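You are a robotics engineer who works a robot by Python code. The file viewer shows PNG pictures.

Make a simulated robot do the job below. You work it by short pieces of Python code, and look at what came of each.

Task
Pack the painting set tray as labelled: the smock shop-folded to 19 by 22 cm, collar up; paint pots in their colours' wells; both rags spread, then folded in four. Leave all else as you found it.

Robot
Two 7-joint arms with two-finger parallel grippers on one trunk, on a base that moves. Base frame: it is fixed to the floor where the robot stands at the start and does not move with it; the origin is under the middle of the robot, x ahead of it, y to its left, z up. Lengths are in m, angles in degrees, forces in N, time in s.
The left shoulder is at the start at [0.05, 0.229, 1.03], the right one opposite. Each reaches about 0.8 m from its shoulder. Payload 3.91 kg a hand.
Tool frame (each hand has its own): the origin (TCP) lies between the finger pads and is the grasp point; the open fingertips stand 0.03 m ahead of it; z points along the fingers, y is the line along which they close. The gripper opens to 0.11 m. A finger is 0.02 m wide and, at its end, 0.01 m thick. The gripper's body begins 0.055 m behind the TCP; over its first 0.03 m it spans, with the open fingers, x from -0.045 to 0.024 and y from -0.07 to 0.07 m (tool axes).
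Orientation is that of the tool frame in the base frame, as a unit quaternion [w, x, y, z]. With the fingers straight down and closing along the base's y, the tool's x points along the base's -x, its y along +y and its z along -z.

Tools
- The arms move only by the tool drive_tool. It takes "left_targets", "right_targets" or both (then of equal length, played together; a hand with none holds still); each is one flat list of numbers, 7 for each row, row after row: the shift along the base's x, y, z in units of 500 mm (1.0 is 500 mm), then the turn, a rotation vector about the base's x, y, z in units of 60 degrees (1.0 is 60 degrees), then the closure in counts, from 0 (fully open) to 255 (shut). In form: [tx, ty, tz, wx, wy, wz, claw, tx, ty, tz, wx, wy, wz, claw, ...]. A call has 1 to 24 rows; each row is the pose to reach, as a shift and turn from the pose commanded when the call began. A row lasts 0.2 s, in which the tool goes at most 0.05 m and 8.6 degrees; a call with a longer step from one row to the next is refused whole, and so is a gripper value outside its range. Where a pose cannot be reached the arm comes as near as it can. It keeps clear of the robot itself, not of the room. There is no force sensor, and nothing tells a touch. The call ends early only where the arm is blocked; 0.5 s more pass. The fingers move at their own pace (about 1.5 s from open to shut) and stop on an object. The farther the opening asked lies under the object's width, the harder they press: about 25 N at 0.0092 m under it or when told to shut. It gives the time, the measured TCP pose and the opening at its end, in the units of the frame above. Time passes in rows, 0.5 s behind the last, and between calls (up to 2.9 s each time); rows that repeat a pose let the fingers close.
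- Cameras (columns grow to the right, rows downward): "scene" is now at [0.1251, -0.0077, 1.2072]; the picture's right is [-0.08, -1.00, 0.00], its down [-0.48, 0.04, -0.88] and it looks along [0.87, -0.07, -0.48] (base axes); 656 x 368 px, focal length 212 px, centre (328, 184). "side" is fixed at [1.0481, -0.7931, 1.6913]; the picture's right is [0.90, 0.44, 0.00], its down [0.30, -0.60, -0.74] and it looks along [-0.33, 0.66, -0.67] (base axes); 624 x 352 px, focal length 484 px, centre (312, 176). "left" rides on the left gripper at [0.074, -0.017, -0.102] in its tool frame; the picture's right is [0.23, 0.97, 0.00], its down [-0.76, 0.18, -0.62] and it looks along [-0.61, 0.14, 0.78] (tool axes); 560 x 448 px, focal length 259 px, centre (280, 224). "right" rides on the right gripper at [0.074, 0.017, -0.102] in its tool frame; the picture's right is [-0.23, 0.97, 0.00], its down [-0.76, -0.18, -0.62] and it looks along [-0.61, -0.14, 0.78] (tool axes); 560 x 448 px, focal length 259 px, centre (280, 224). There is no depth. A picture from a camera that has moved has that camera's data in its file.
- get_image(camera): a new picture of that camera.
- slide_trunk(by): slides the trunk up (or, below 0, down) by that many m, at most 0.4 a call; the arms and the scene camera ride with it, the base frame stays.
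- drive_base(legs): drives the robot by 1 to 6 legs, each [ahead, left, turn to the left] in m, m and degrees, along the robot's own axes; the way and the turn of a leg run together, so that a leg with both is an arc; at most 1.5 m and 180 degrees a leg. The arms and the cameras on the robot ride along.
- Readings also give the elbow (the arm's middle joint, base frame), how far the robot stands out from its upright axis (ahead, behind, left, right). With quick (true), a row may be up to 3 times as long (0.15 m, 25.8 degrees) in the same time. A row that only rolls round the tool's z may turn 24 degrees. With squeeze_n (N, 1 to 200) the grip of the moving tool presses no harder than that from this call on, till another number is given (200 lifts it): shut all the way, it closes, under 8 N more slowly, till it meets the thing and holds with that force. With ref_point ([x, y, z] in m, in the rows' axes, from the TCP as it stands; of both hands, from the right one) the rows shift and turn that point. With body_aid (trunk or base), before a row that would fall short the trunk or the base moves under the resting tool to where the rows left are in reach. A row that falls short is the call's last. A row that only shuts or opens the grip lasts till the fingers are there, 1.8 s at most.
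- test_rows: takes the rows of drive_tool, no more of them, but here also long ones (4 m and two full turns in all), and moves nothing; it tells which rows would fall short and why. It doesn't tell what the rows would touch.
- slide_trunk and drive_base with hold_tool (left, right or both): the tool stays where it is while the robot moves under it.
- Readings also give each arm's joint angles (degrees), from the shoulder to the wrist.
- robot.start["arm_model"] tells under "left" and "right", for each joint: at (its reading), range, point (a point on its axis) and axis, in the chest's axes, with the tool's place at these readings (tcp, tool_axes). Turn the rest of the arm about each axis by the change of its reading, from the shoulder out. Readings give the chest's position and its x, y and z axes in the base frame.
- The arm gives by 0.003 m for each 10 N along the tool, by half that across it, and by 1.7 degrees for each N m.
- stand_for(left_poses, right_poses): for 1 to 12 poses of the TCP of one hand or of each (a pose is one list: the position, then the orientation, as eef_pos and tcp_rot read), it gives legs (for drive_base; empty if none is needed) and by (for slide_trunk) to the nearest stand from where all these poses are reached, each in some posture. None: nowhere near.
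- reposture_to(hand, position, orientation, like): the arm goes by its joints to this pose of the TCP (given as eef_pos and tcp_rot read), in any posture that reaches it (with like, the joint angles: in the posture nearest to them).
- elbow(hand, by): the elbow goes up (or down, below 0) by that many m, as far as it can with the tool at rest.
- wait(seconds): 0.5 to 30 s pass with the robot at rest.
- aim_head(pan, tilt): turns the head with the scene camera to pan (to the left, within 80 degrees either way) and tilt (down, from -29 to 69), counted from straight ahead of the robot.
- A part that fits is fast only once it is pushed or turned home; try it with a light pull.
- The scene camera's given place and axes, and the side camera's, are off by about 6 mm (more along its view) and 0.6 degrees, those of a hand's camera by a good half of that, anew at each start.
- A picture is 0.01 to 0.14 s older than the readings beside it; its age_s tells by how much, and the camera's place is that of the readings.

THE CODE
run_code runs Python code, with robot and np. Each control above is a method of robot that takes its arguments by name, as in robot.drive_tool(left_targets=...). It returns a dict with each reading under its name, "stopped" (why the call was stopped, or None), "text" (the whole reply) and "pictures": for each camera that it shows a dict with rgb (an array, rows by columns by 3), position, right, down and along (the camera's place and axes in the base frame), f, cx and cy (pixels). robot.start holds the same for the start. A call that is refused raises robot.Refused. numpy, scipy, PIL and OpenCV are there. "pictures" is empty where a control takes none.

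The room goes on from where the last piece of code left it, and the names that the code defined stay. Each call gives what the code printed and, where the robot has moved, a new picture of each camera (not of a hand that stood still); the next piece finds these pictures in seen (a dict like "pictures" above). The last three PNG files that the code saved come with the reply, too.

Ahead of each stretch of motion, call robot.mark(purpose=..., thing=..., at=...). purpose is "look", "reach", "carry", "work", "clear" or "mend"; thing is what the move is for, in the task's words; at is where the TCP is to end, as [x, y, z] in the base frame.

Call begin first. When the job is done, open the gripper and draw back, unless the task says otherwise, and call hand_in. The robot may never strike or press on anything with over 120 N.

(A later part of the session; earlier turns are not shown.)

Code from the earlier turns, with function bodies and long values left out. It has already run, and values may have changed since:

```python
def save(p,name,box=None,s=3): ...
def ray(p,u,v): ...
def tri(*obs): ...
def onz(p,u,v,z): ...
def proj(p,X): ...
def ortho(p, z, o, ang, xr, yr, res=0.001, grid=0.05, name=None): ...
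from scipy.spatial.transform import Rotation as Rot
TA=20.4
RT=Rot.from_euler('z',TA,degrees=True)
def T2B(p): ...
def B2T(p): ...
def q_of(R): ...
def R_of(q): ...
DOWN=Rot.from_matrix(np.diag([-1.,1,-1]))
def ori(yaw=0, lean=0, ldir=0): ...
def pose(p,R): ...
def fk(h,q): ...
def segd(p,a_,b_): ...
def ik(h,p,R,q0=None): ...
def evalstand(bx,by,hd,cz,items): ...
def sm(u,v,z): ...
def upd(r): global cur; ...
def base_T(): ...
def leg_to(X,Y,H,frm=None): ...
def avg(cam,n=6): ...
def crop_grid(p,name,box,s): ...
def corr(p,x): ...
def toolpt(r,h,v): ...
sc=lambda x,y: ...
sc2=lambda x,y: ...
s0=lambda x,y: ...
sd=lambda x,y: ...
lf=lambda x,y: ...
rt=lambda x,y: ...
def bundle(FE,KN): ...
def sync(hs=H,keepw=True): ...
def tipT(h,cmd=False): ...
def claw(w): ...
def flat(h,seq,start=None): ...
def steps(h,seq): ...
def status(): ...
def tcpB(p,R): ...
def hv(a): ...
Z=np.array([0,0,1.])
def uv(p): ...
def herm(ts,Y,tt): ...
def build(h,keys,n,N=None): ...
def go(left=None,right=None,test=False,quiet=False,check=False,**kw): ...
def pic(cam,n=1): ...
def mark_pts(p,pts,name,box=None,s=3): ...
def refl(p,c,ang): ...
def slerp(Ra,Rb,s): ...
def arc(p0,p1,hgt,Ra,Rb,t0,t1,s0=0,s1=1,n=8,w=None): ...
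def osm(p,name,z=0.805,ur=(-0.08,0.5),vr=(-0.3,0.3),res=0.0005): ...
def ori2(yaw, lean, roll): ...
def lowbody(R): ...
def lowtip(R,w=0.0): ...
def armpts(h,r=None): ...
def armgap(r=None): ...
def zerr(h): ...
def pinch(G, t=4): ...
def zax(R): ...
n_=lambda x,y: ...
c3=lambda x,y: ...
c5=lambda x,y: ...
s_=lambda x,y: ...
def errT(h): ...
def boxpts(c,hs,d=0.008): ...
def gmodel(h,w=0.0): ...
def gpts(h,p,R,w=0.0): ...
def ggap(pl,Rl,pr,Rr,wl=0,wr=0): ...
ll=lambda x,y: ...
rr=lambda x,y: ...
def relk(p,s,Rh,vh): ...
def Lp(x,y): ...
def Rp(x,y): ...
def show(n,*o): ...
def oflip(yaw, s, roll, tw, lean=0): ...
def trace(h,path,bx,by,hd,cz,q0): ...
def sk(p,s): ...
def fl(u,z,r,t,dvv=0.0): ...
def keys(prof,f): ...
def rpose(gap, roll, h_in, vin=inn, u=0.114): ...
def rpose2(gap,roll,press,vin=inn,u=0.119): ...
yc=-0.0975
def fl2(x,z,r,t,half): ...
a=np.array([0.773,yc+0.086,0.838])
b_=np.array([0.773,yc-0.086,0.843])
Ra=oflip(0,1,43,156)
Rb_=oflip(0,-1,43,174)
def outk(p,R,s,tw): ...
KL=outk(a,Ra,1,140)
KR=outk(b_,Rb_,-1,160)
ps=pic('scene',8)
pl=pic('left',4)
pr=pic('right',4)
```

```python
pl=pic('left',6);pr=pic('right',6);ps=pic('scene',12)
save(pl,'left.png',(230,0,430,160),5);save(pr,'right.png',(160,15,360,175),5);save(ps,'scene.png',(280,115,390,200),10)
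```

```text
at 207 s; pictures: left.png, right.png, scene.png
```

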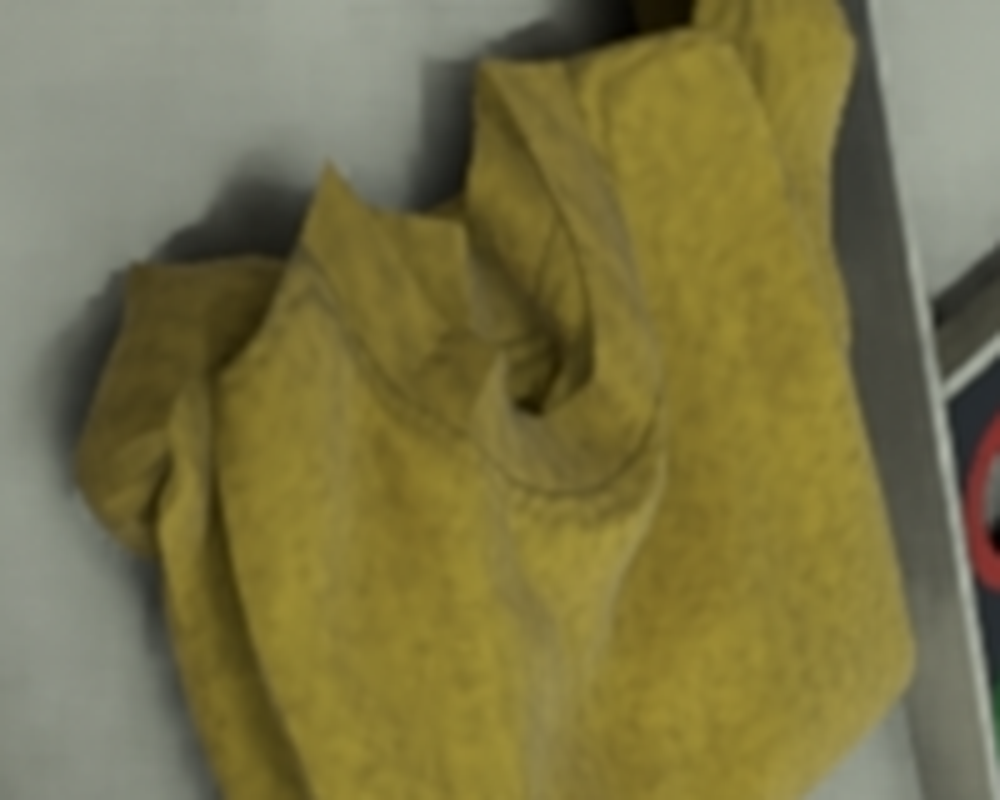

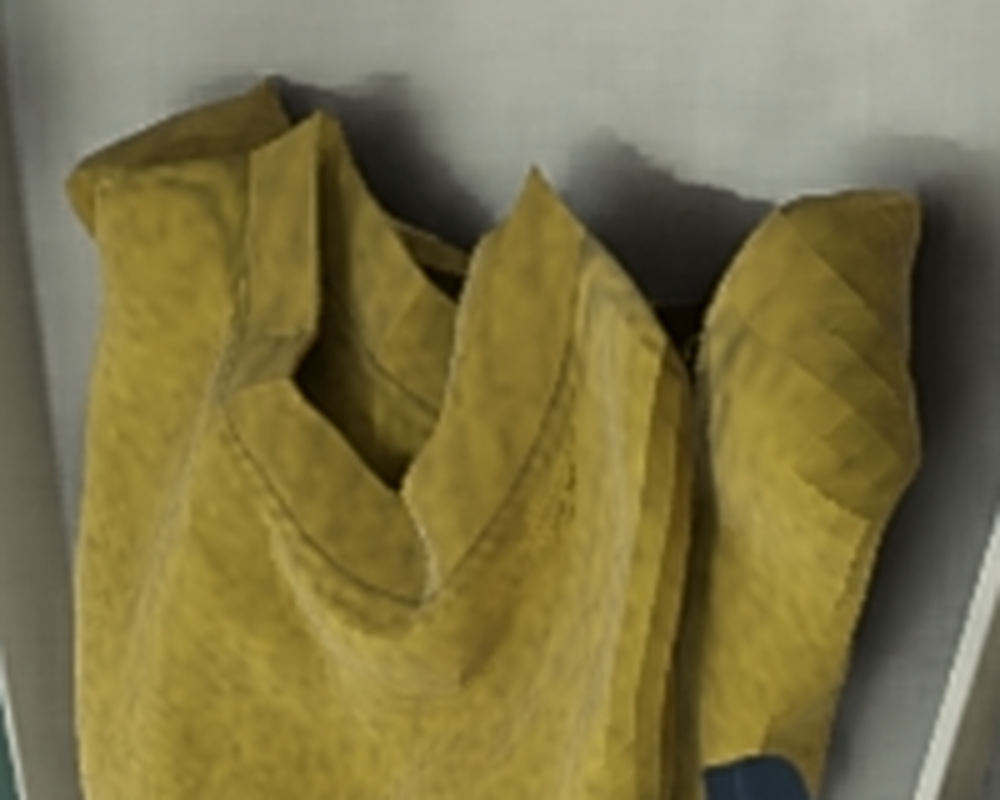

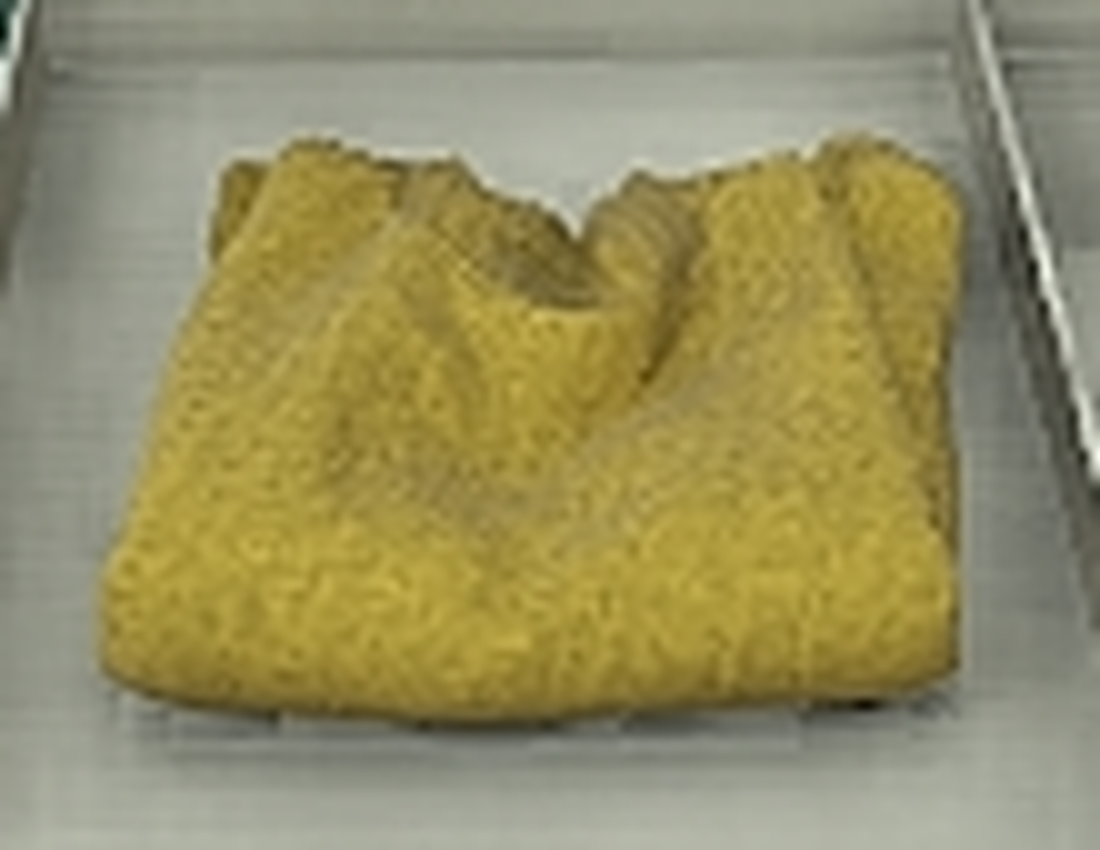

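```python
def PX(p,box,s): return lambda x,y:(p,box[0]+(x+0.5)/s-0.5,box[1]+(y+0.5)/s-0.5)
Lp=PX(pl,(230,0),5);Rp=PX(pr,(160,15),5);Sp=PX(ps,(280,115),10)
def show(n,*o):
    x,e=tri(*o);t=B2T(x);print(n,np.round(t,4),e);return t
cl_=show('collar tip L',Lp(329,162),Rp(320,110),Sp(455,160))
cr_=show('collar tip R',Lp(483,62),Rp(535,167),Sp(640,175))
sl_=show('shoulder L',Lp(220,372),Rp(97,178),Sp(295,148))
sr_=show('shoulder R',Lp(715,35),Rp(672,352),Sp(800,155))
show('collar front centre seam',Lp(600,485),Rp(420,605))
show('collar front V',Lp(535,412),Rp(402,492))
show('hem L corner',Lp(130,266),Rp(268,78))
show('collar base L',Lp(303,247),Rp(250,152))
show('collar base R',Lp(565,63),Rp(585,235))
for n,(x,y) in dict(a=(110,680),b=(480,722),c=(955,675)).items(): print(n,[np.round(B2T(onz(*Sp(x,y),z)),4) for z in (0.81,0.82)])
print('hem R corner',[np.round(B2T(onz(*Rp(918,195),z)),4) for z in (0.808,0.82)],[np.round(B2T(onz(*Rp(918,460),z)),4) for z in (0.815,0.83)])
```

```text
collar tip L [ 0.8289 -0.0882  0.8244] [0.0012, 0.0008, 0.0013]
collar tip R [ 0.8276 -0.1356  0.8187] [0.0028, 0.0008, 0.003]
shoulder L [ 0.8129 -0.0446  0.8402] [0.0035, 0.0012, 0.0037]
shoulder R [ 0.8101 -0.1768  0.8355] [0.0031, 0.0031, 0.0038]
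collar front centre seam [ 0.7494 -0.1213  0.8277] [0.0018, 0.0018]
collar front V [ 0.7695 -0.113   0.8251] [0.0017, 0.0017]
hem L corner [ 0.8307 -0.0542  0.8044] [0.0001, 0.0001]
collar base L [ 0.82   -0.0735  0.8274] [0.0003, 0.0003]
collar base R [ 0.8193 -0.1491  0.8208] [0.0004, 0.0004]
a [array([ 0.6638, -0.0123,  0.81  ]), array([ 0.6555, -0.0147,  0.82  ])]
b [array([ 0.6508, -0.0947,  0.81  ]), array([ 0.6428, -0.0949,  0.82  ])]
c [array([ 0.6627, -0.1999,  0.81  ]), array([ 0.6544, -0.1972,  0.82  ])]
hem R corner [array([ 0.8326, -0.2026,  0.808 ]), array([ 0.8334, -0.2079,  0.82  ])] [array([ 0.7979, -0.2162,  0.815 ]), array([ 0.8012, -0.2221,  0.83  ])]
at 207 s; pictures: none, as the robot has not moved
```

```python
print('hem centre edge',B2T(onz(*Rp(440,240),0.807)),B2T(onz(*Rp(440,240),0.812)),B2T(onz(*Lp(445,208),0.807)))
def oend(s,roll,tilt,yaw=0):
    # closing along X, camera inward; fingertips rolled inward and tilted toward the robot; yaw about the vertical (s*yaw CCW)
    return RT*Rot.from_euler('z',s*yaw,degrees=True)*Rot.from_euler('x',-s*roll,degrees=True)*Rot.from_euler('y',tilt,degrees=True)*Rot.from_euler('z',s*90,degrees=True)*DOWN
def padpose(near,R,gap):
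    y=B2T(R.apply([0,1,0]));y=y if y[0]>0 else -y
    return near+y*gap/2
ReL=oend(1,33,16,8);ReR=oend(-1,33,16,8)
for R in (ReL,ReR): print(np.round(B2T(R.apply(np.eye(3))),2) if False else [np.round(B2T(R.apply(e)),2) for e in np.eye(3)])
nL=np.array([0.800,-0.077,0.8215]);nR=np.array([0.797,-0.148,0.8235])
W=0.042
cL=padpose(nL,ReL,W);cR=padpose(nR,ReR,W)
print(cL,cR,'low',cL[2]+lowtip(ReL,W),cR[2]+lowtip(ReR,W),'body',cL[2]+lowbody(ReL),'gap',ggap(cL,ReL,cR,ReR,W,W))
zl=B2T(ReL.apply([0,0,1]));zr=B2T(ReR.apply([0,0,1]))
KL=[(8,cL-zl*0.045,ReL,W),(12,cL,None,W)];KR=[(8,cR-zr*0.045,ReR,W),(12,cR,None,W)]
eL=np.array([0.842,-0.047,0.828]);eR=np.array([0.842,-0.183,0.832])
go(KL+[(18,eL,oend(1,25,0,22),0)],KR+[(18,eR,oend(-1,25,0,22),0)],test=True)
```

```text
hem centre edge [ 0.8105 -0.1043  0.807 ] [ 0.8113 -0.1087  0.812 ] [ 0.8091 -0.1229  0.807 ]
[array([ 0.12, -0.83,  0.54]), array([-0.97,  0.01,  0.23]), array([-0.2 , -0.56, -0.81])]
[array([0.12, 0.83, 0.54]), array([ 0.97,  0.01, -0.23]), array([-0.2 ,  0.56, -0.81])]
[ 0.8204 -0.0773  0.8166] [ 0.8174 -0.1477  0.8186] low 0.8050398017973639 0.8070398017973639 body 0.8444803309495977 gap 0.04141751560314669
rows 24 every row is in reach
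at 207 s; pictures: scene, side
```

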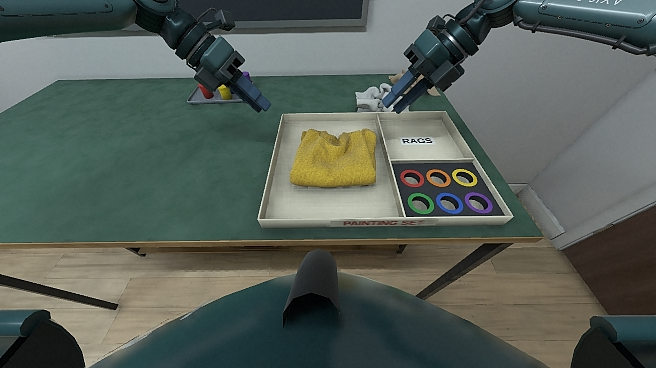

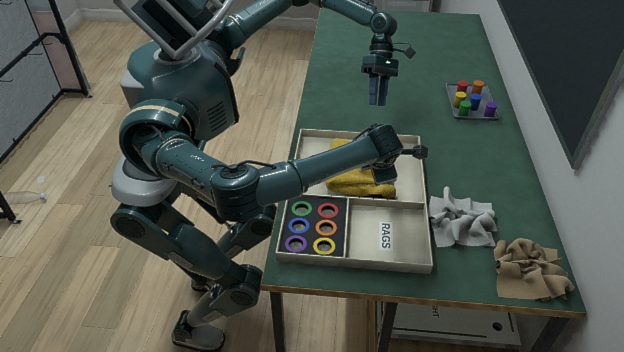

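```python
nR[2]+=0.001;cR=padpose(nR,ReR,W)
KL=[(8,cL+np.array([0.004,0.008,0.045]),ReL,W),(12,cL,None,W)];KR=[(8,cR+np.array([0.004,-0.008,0.045]),ReR,W),(12,cR,None,W)]
robot.mark(purpose='reach',thing='smock',at=tcpB(cL,ReL))
go(KL,KR,check=True)
pl=pic('left',4);pr=pic('right',4)
save(pl,'left.png',(130,40,430,300),3);save(pr,'right.png',(130,40,430,300),3)
```

```text
rows 16
left tip [ 0.8202 -0.0779  0.8172] err [-0.0001 -0.0006  0.0005] 0.3 w 0.0425 [91.0, 13.3, -102.0, 45.2, 135.8, -77.2, 117.8] elb z 1.0311
right tip [ 0.818  -0.1481  0.8211] err [ 0.0005 -0.0006  0.0014] 0.4 w 0.042 [89.5, 18.1, -96.9, 48.8, -49.2, 79.1, -61.8] elb z 1.0252
at 211 s; pictures: scene, right, left, side, left.png, right.png
```

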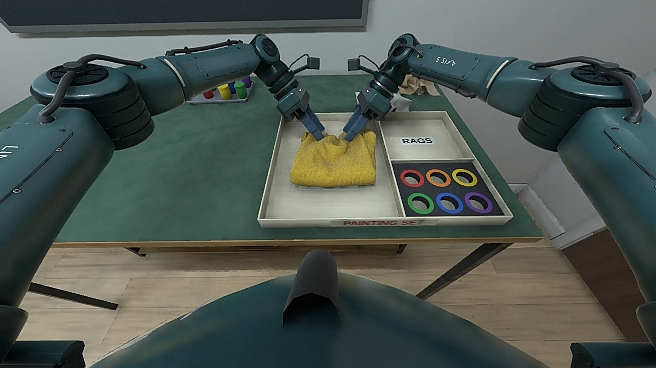

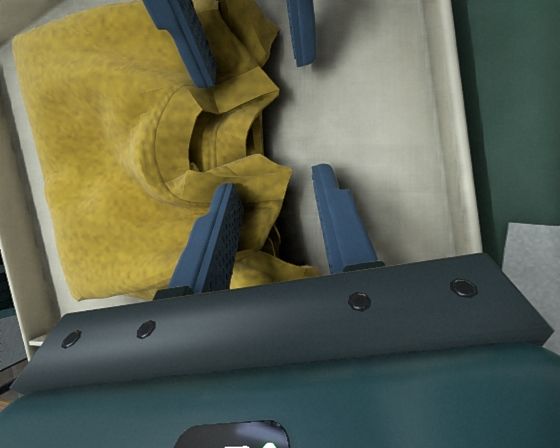

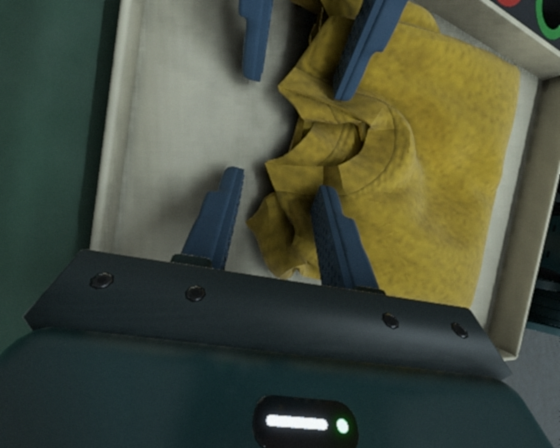

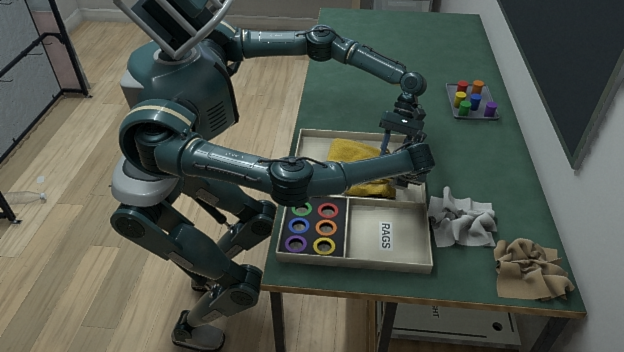

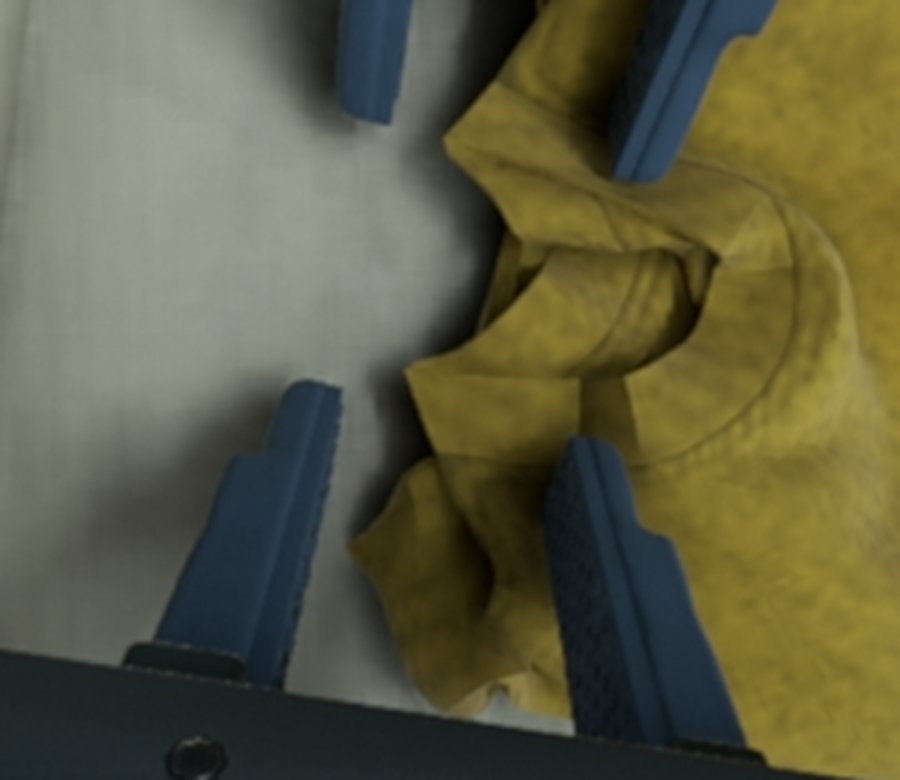

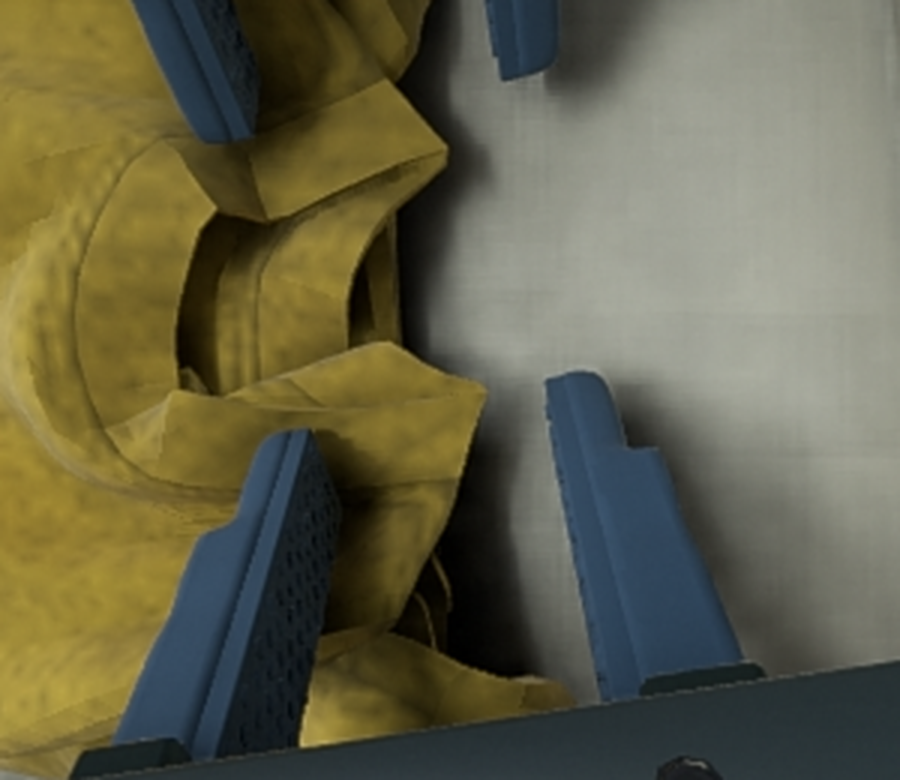

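```python
def ck(n,R): return [(2,padpose(n-Z*0.003,R,0.023),None,0.023),(4,padpose(n-Z*0.003,R,0.003),None,0.0),(5,None,None,0.0)]
go(ck(nL,ReL),ck(nR,ReR))
pl=pic('left',4);pr=pic('right',4)
save(pl,'left.png',(130,40,430,300),3);save(pr,'right.png',(130,40,430,300),3)
```

```text
rows 5
left tip [ 0.8018 -0.077   0.8187] err [0.0003 0.0001 0.0005] 0.2 w 0.0043 [94.0, 17.5, -105.9, 55.2, 138.4, -72.5, 120.5] elb z 1.0419
right tip [ 0.7985 -0.148   0.8218] err [-0.0001 -0.0001  0.0006] 0.4 w 0.004 [90.5, 22.7, -97.1, 58.6, -49.9, 75.8, -57.6] elb z 1.0269
at 212 s; pictures: scene, right, left, side, left.png, right.png
```

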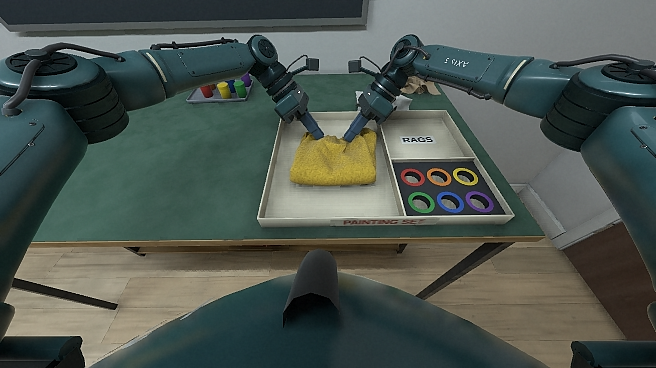

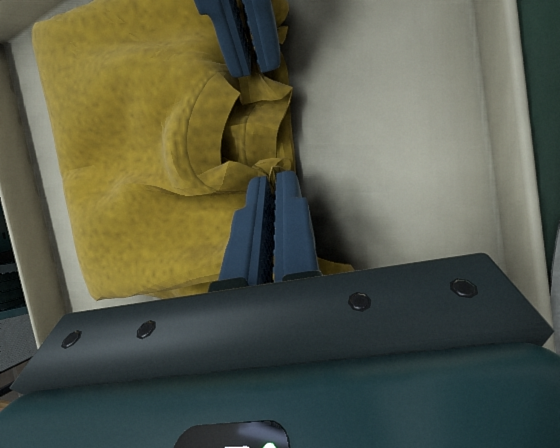

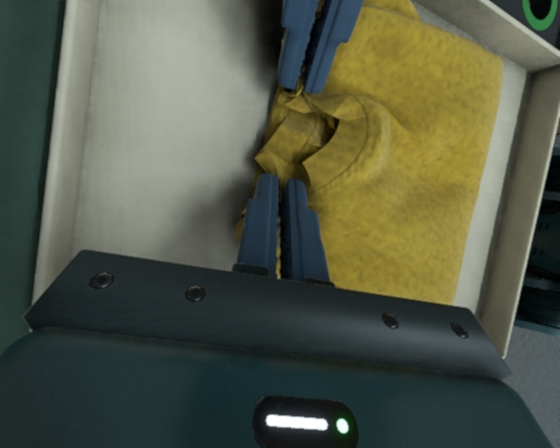

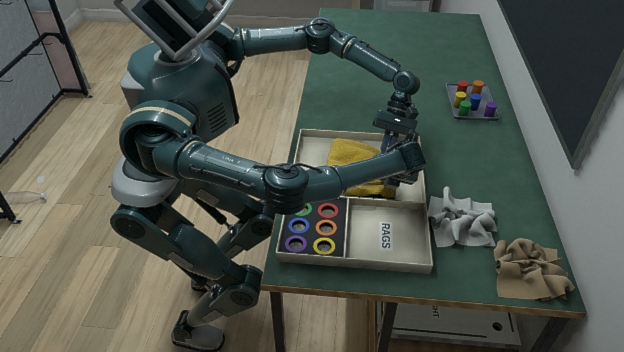

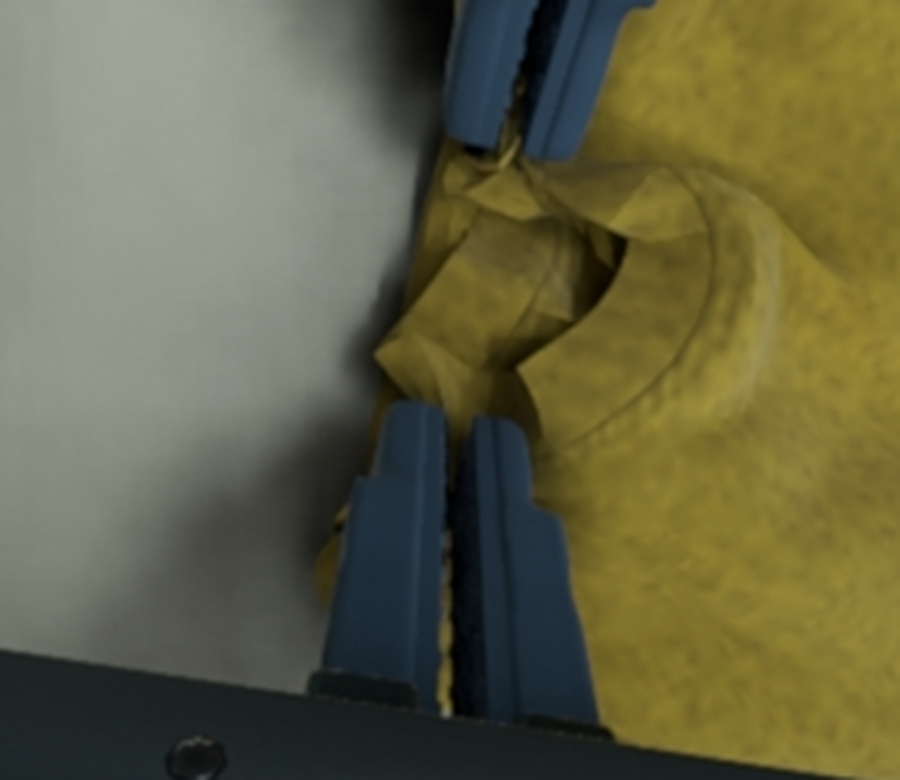

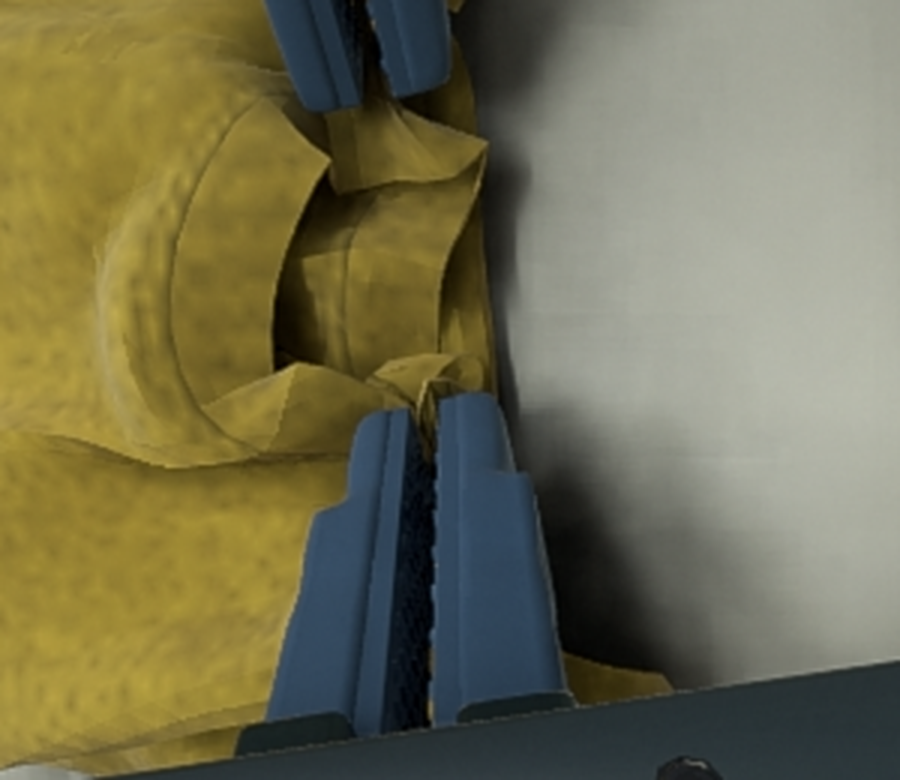

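```python
ycc=-0.112
def sp(x,z,half,roll,tilt,yaw): return (np.array([x,ycc+half,z]),oend(1,roll,tilt,yaw)),(np.array([x,ycc-half,z+0.004]),oend(-1,roll,tilt,yaw))
KL,KR=keys([(3,0.803,0.842,0.045,30,14,10),(8,0.826,0.850,0.062,22,6,16)],sp)
robot.mark(purpose='work',thing='smock',at=tcpB(KL[-1][1],KL[-1][2]))
go(KL,KR,check=True)
pl=pic('left',4);pr=pic('right',4);ps=pic('scene',8)
ortho(ps,0.825,(0,0),TA,(0.58,0.92),(-0.26,0.06),0.0004,0.05,'os.png');save(pl,'left.png',(130,0,560,330),2);save(pr,'right.png',(0,0,430,330),2)
```

```text
rows 8
left tip [ 0.8263 -0.0506  0.8504] err [ 0.0003 -0.0006  0.0003] 0.3 w 0.004 [104.2, 18.7, -112.5, 63.2, 129.1, -66.5, 139.7] elb z 1.095
right tip [ 0.8258 -0.174   0.854 ] err [-0.0002 -0.0002 -0.0001] 0.3 w 0.0032 [100.7, 23.5, -104.6, 64.6, -58.0, 70.9, -40.1] elb z 1.0783
at 214 s; pictures: scene, right, left, side, os.png, left.png, right.png
```

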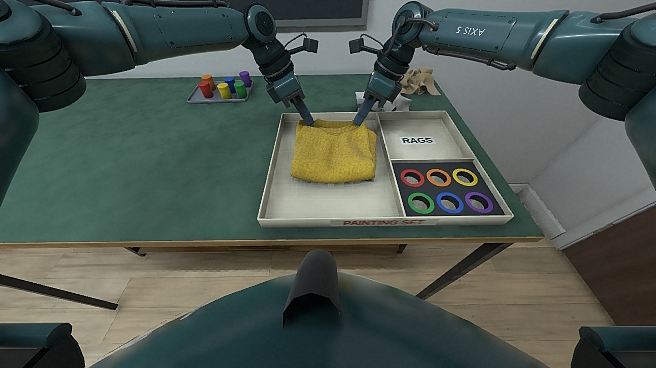

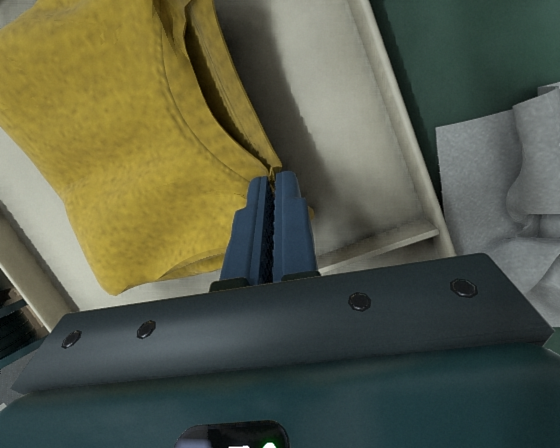

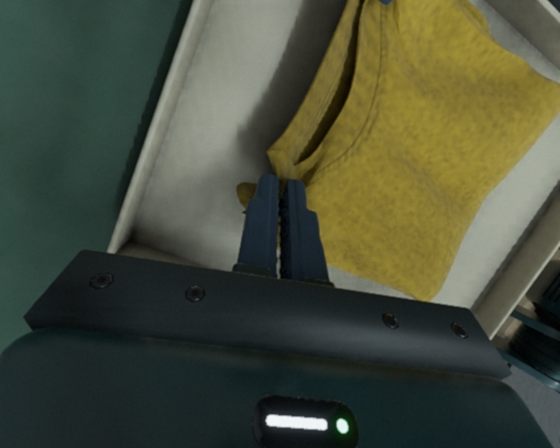

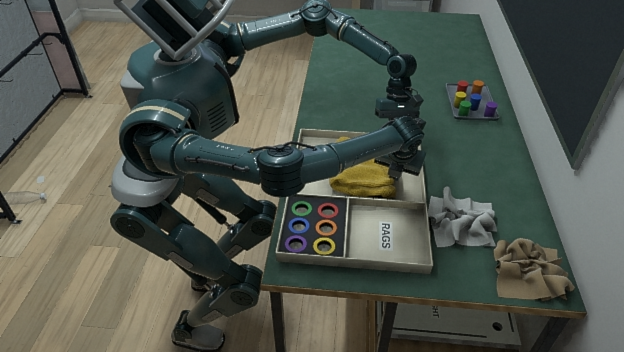

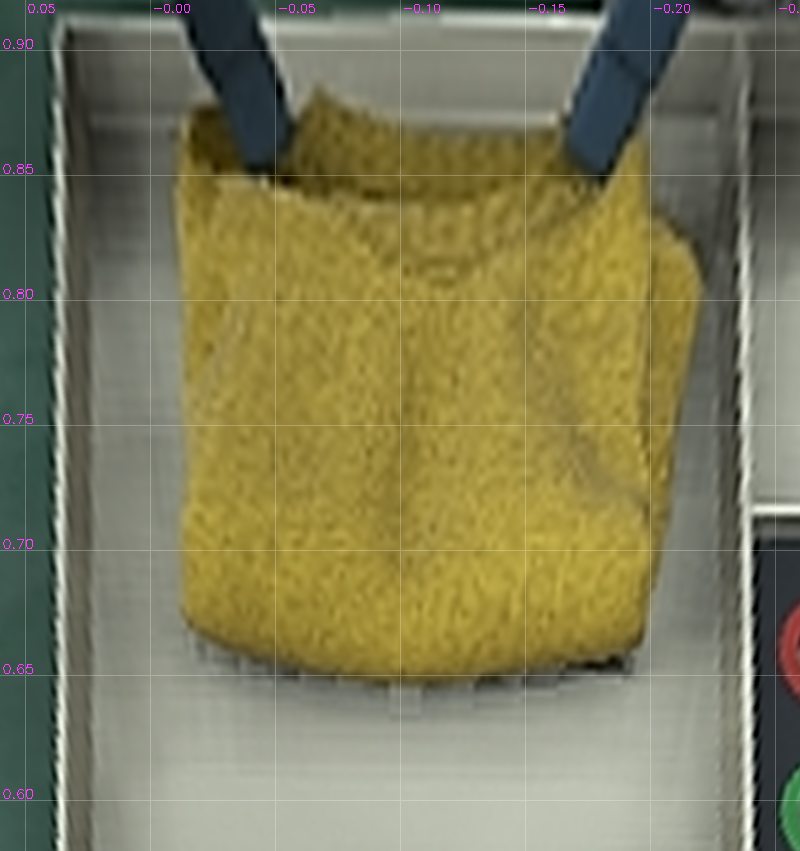

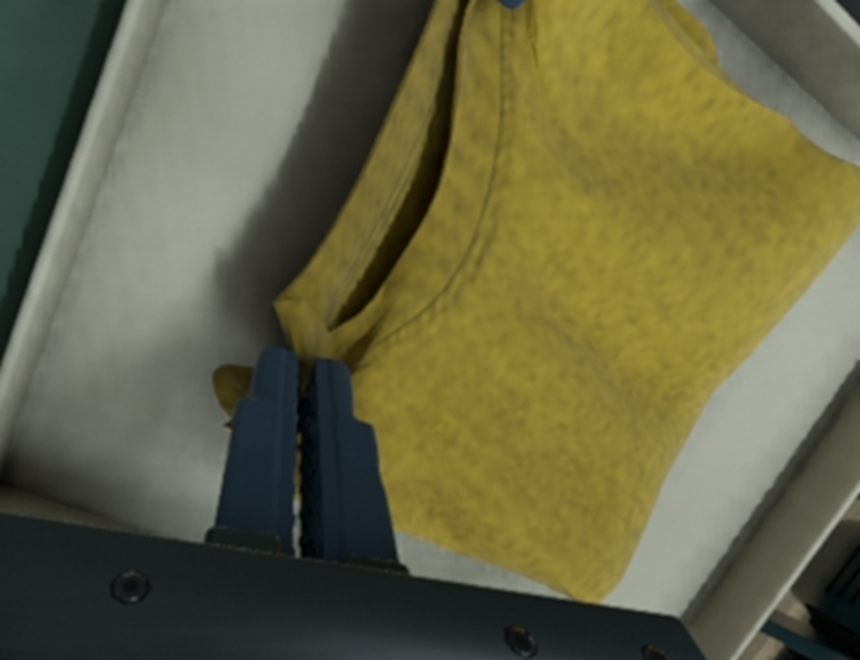

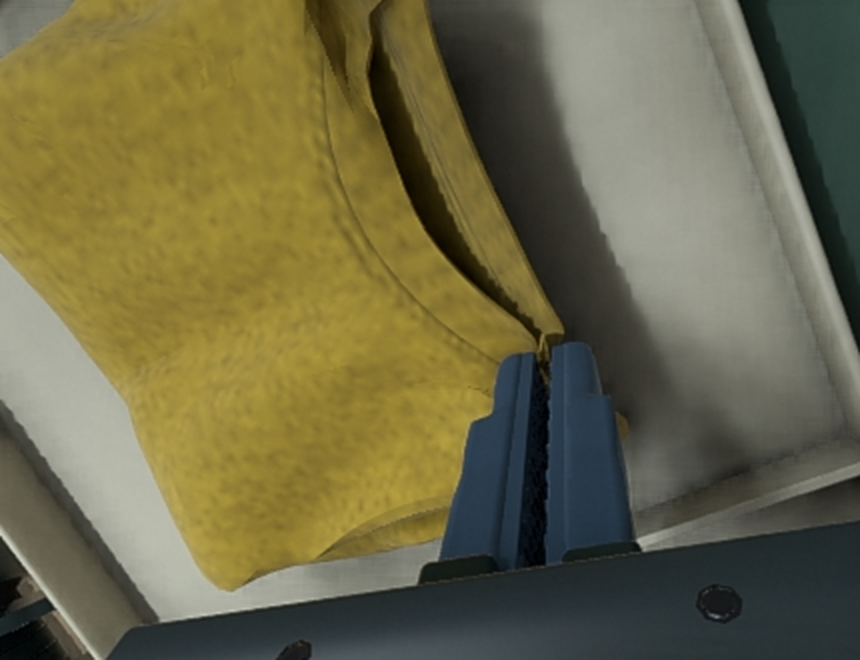

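```python
ycc=-0.115
KL,KR=keys([(3,0.842,0.843,0.062,20,8,16),(6,0.851,0.820,0.0605,18,10,16)],sp)
def rel2(K,s):
    _,p,R,_=K[-1];z=B2T(R.apply([0,0,1]))
    return K+[(7,p,R,0.004),(9,p+np.array([0.008,0,-0.002]),R,0.022),(12,p+np.array([0.010,0,0])-z*0.035,R,0.024),(15,np.array([0.83,ycc+s*0.095,0.92]),oend(s,18,3,16),0.024)]
KL=rel2(KL,1);KR=rel2(KR,-1)
if go(KL,KR,test=True):
    robot.mark(purpose='work',thing='smock',at=tcpB(KL[1][1],KL[1][2]))
    go(KL[:2],KR[:2],quiet=True)
    robot.mark(purpose='clear',thing='smock',at=tcpB(KL[-1][1],KL[-1][2]))
    go([(k[0]-6,*k[1:]) for k in KL[2:]],[(k[0]-6,*k[1:]) for k in KR[2:]])
    pl=pic('left',4);pr=pic('right',4);ps=pic('scene',8);pd=pic('side',8)
    ortho(ps,0.82,(0,0),TA,(0.58,0.92),(-0.26,0.06),0.0004,0.05,'os.png');ortho(pl,0.82,(0,0),TA,(0.58,0.92),(-0.26,0.06),0.0004,0.05,'ol.png');ortho(pr,0.82,(0,0),TA,(0.58,0.92),(-0.26,0.06),0.0004,0.05,'or.png')
```

```text
rows 15 every row is in reach
rows 9
left tip [ 0.8304 -0.0202  0.9193] err [ 0.0004 -0.0002 -0.0007] 0.1 w 0.0238 [111.3, 19.9, -111.3, 61.9, 127.4, -75.4, 141.4] elb z 1.1309
right tip [ 0.8298 -0.2098  0.9195] err [-0.0003  0.0002 -0.0005] 0.2 w 0.024 [107.7, 25.3, -103.7, 63.9, -59.7, 79.2, -38.7] elb z 1.1131
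at 218 s; pictures: scene, right, left, side, os.png, ol.png, or.png
```

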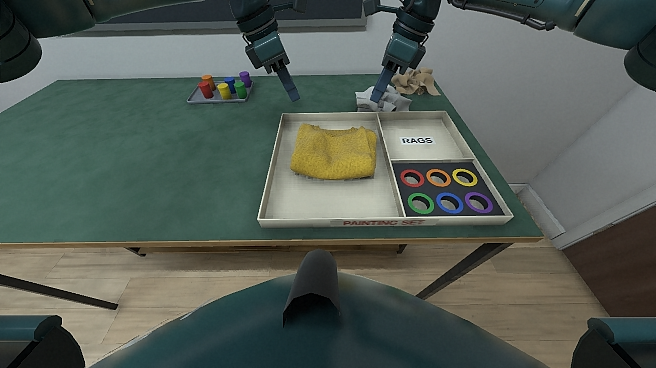

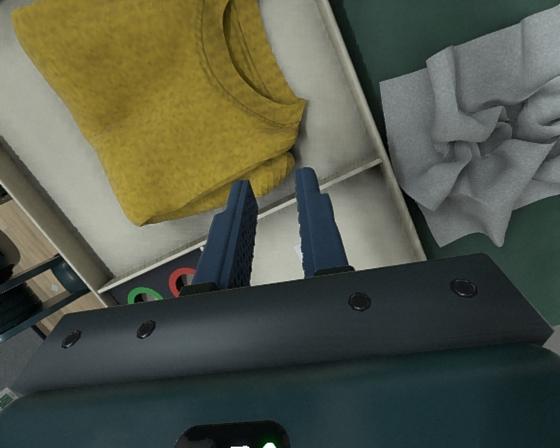

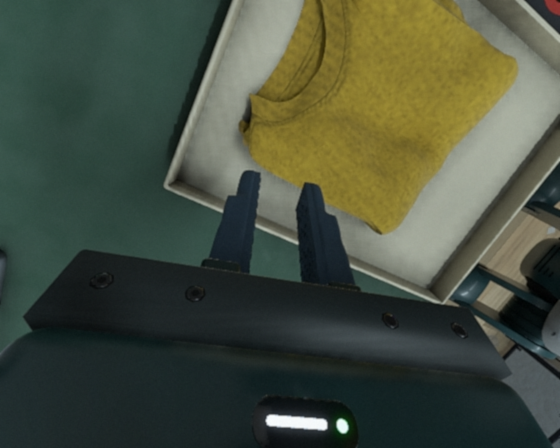

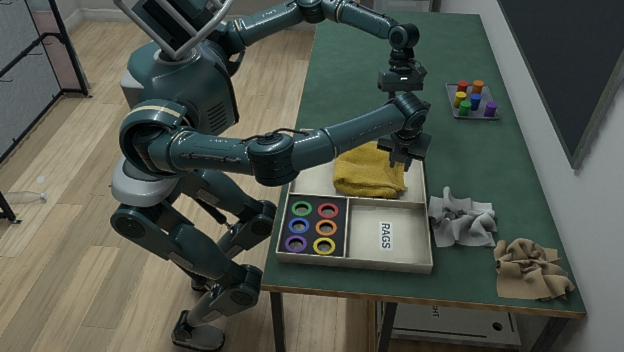

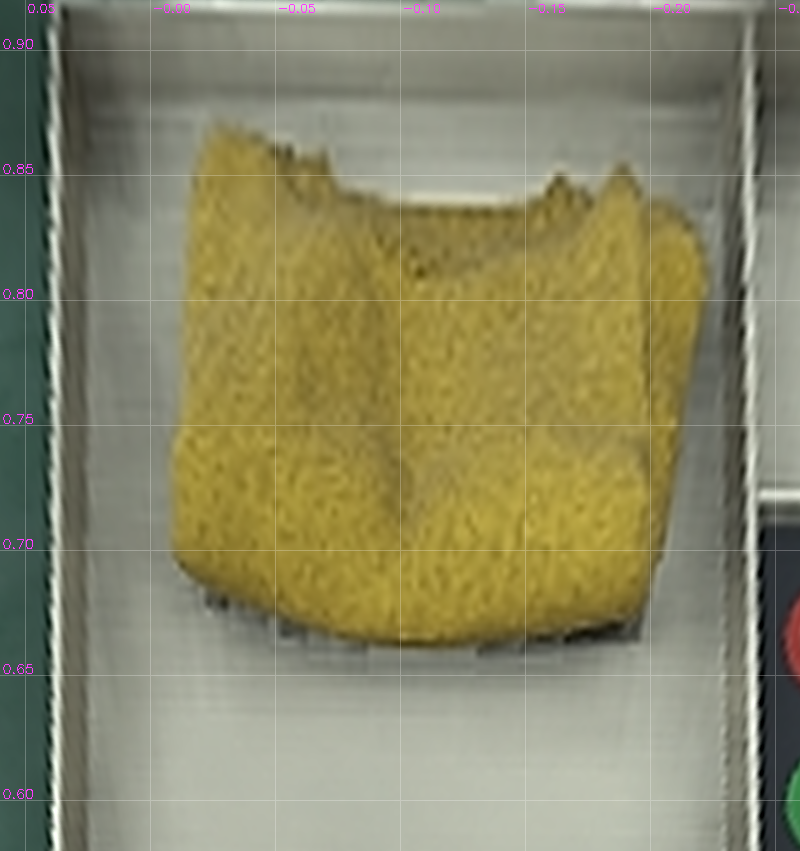

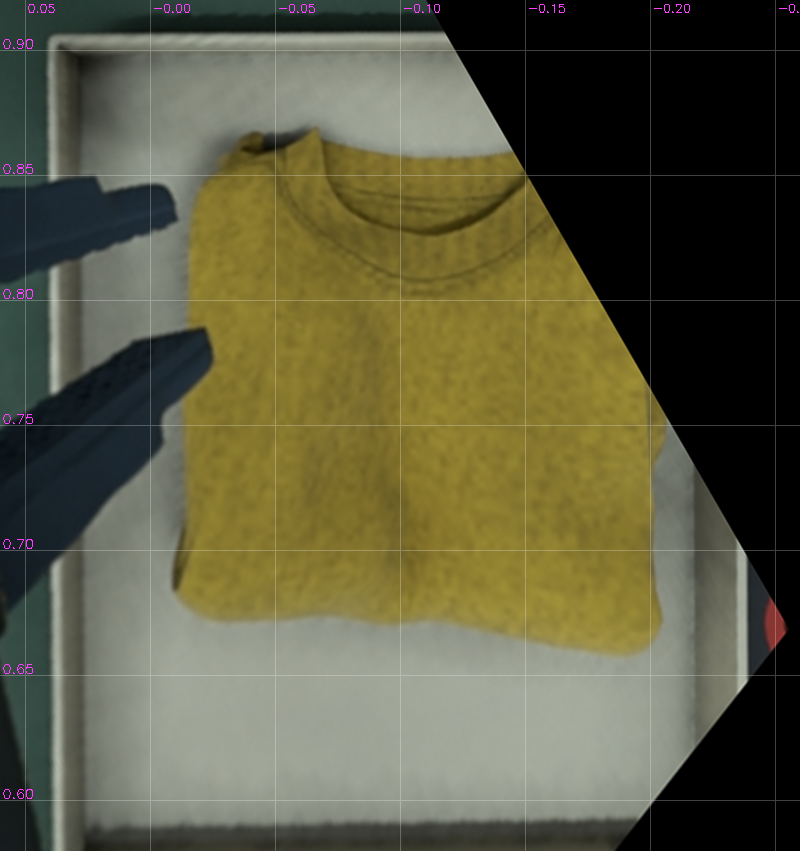

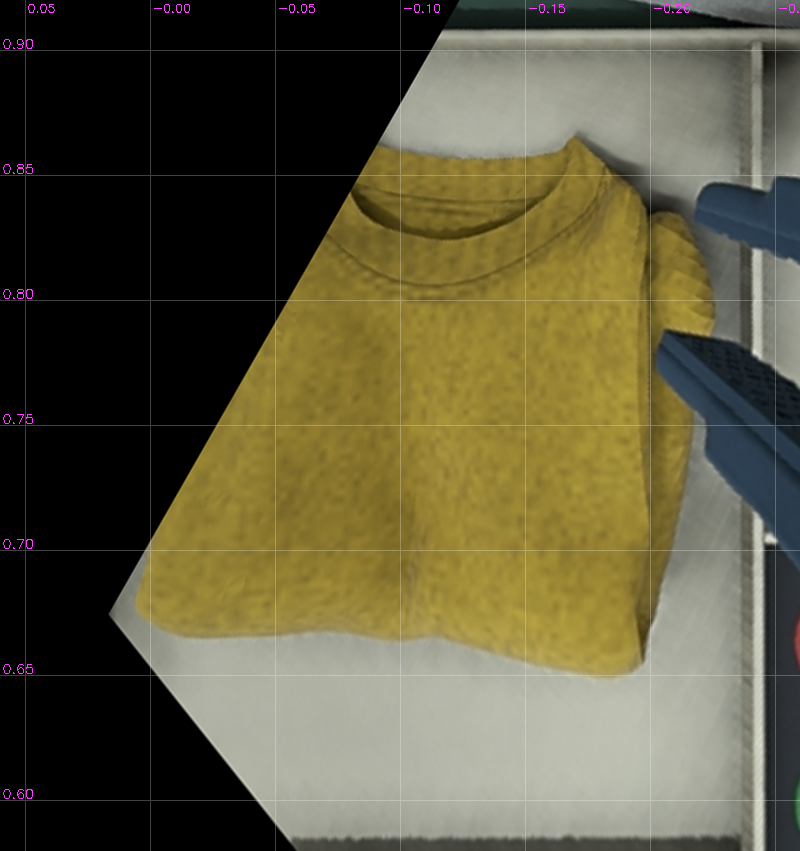

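```python
RfL=oend(1,25,-16,-7);RfR=oend(-1,25,-16,-7)
print([np.round(B2T(RfL.apply(e)),2) for e in np.eye(3)])
def padposeF(far,R,gap):
    y=B2T(R.apply([0,1,0]));y=y if y[0]>0 else -y
    return far-y*gap/2
FL=np.array([0.705,-0.052,0.8235]);FR=np.array([0.690,-0.160,0.8275]);W=0.046
cL=padposeF(FL,RfL,W);cR=padposeF(FR,RfR,W)
print(cL,cR,'low',cL[2]+lowtip(RfL,W),cR[2]+lowtip(RfR,W),'body',cL[2]+lowbody(RfL),'gap',ggap(cL,RfL,cR,RfR,W,W))
KL=[(6,cL+np.array([0.004,0.006,0.052]),RfL,W),(10,cL,None,W)];KR=[(6,cR+np.array([0.004,-0.006,0.052]),RfR,W),(10,cR,None,W)]
ok=go(KL+[(14,np.array([0.63,-0.064,0.83]),None,0)],KR+[(14,np.array([0.63,-0.172,0.834]),None,0)],test=True)
if ok:
    robot.mark(purpose='reach',thing='smock',at=tcpB(cL,RfL))
    go(KL,KR)
    pl=pic('left',4);pr=pic('right',4)
    save(pl,'left.png',(100,0,460,300),2.5);save(pr,'right.png',(100,0,460,300),2.5)
```

```text
[array([-0.11, -0.9 ,  0.42]), array([-0.97,  0.  , -0.25]), array([ 0.22, -0.44, -0.87])]
[ 0.6827 -0.052   0.8178] [ 0.6677 -0.16    0.8218] low 0.8062065724176762 0.8102065724176762 body 0.8553015476327419 gap 0.037453206736540776
rows 14 every row is in reach
rows 10
left tip [ 0.6831 -0.052   0.8188] err [0.0005 0.     0.001 ] 0.3 w 0.0462 [114.7, 36.7, -122.8, 117.3, 92.8, -37.3, 164.6] elb z 1.128
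right tip [ 0.6676 -0.1599  0.8229] err [-0.0001  0.0001  0.0011] 0.1 w 0.0462 [107.0, 43.9, -112.6, 121.5, -92.6, 46.1, -14.9] elb z 1.092
at 221 s; pictures: scene, right, left, side, left.png, right.png
```

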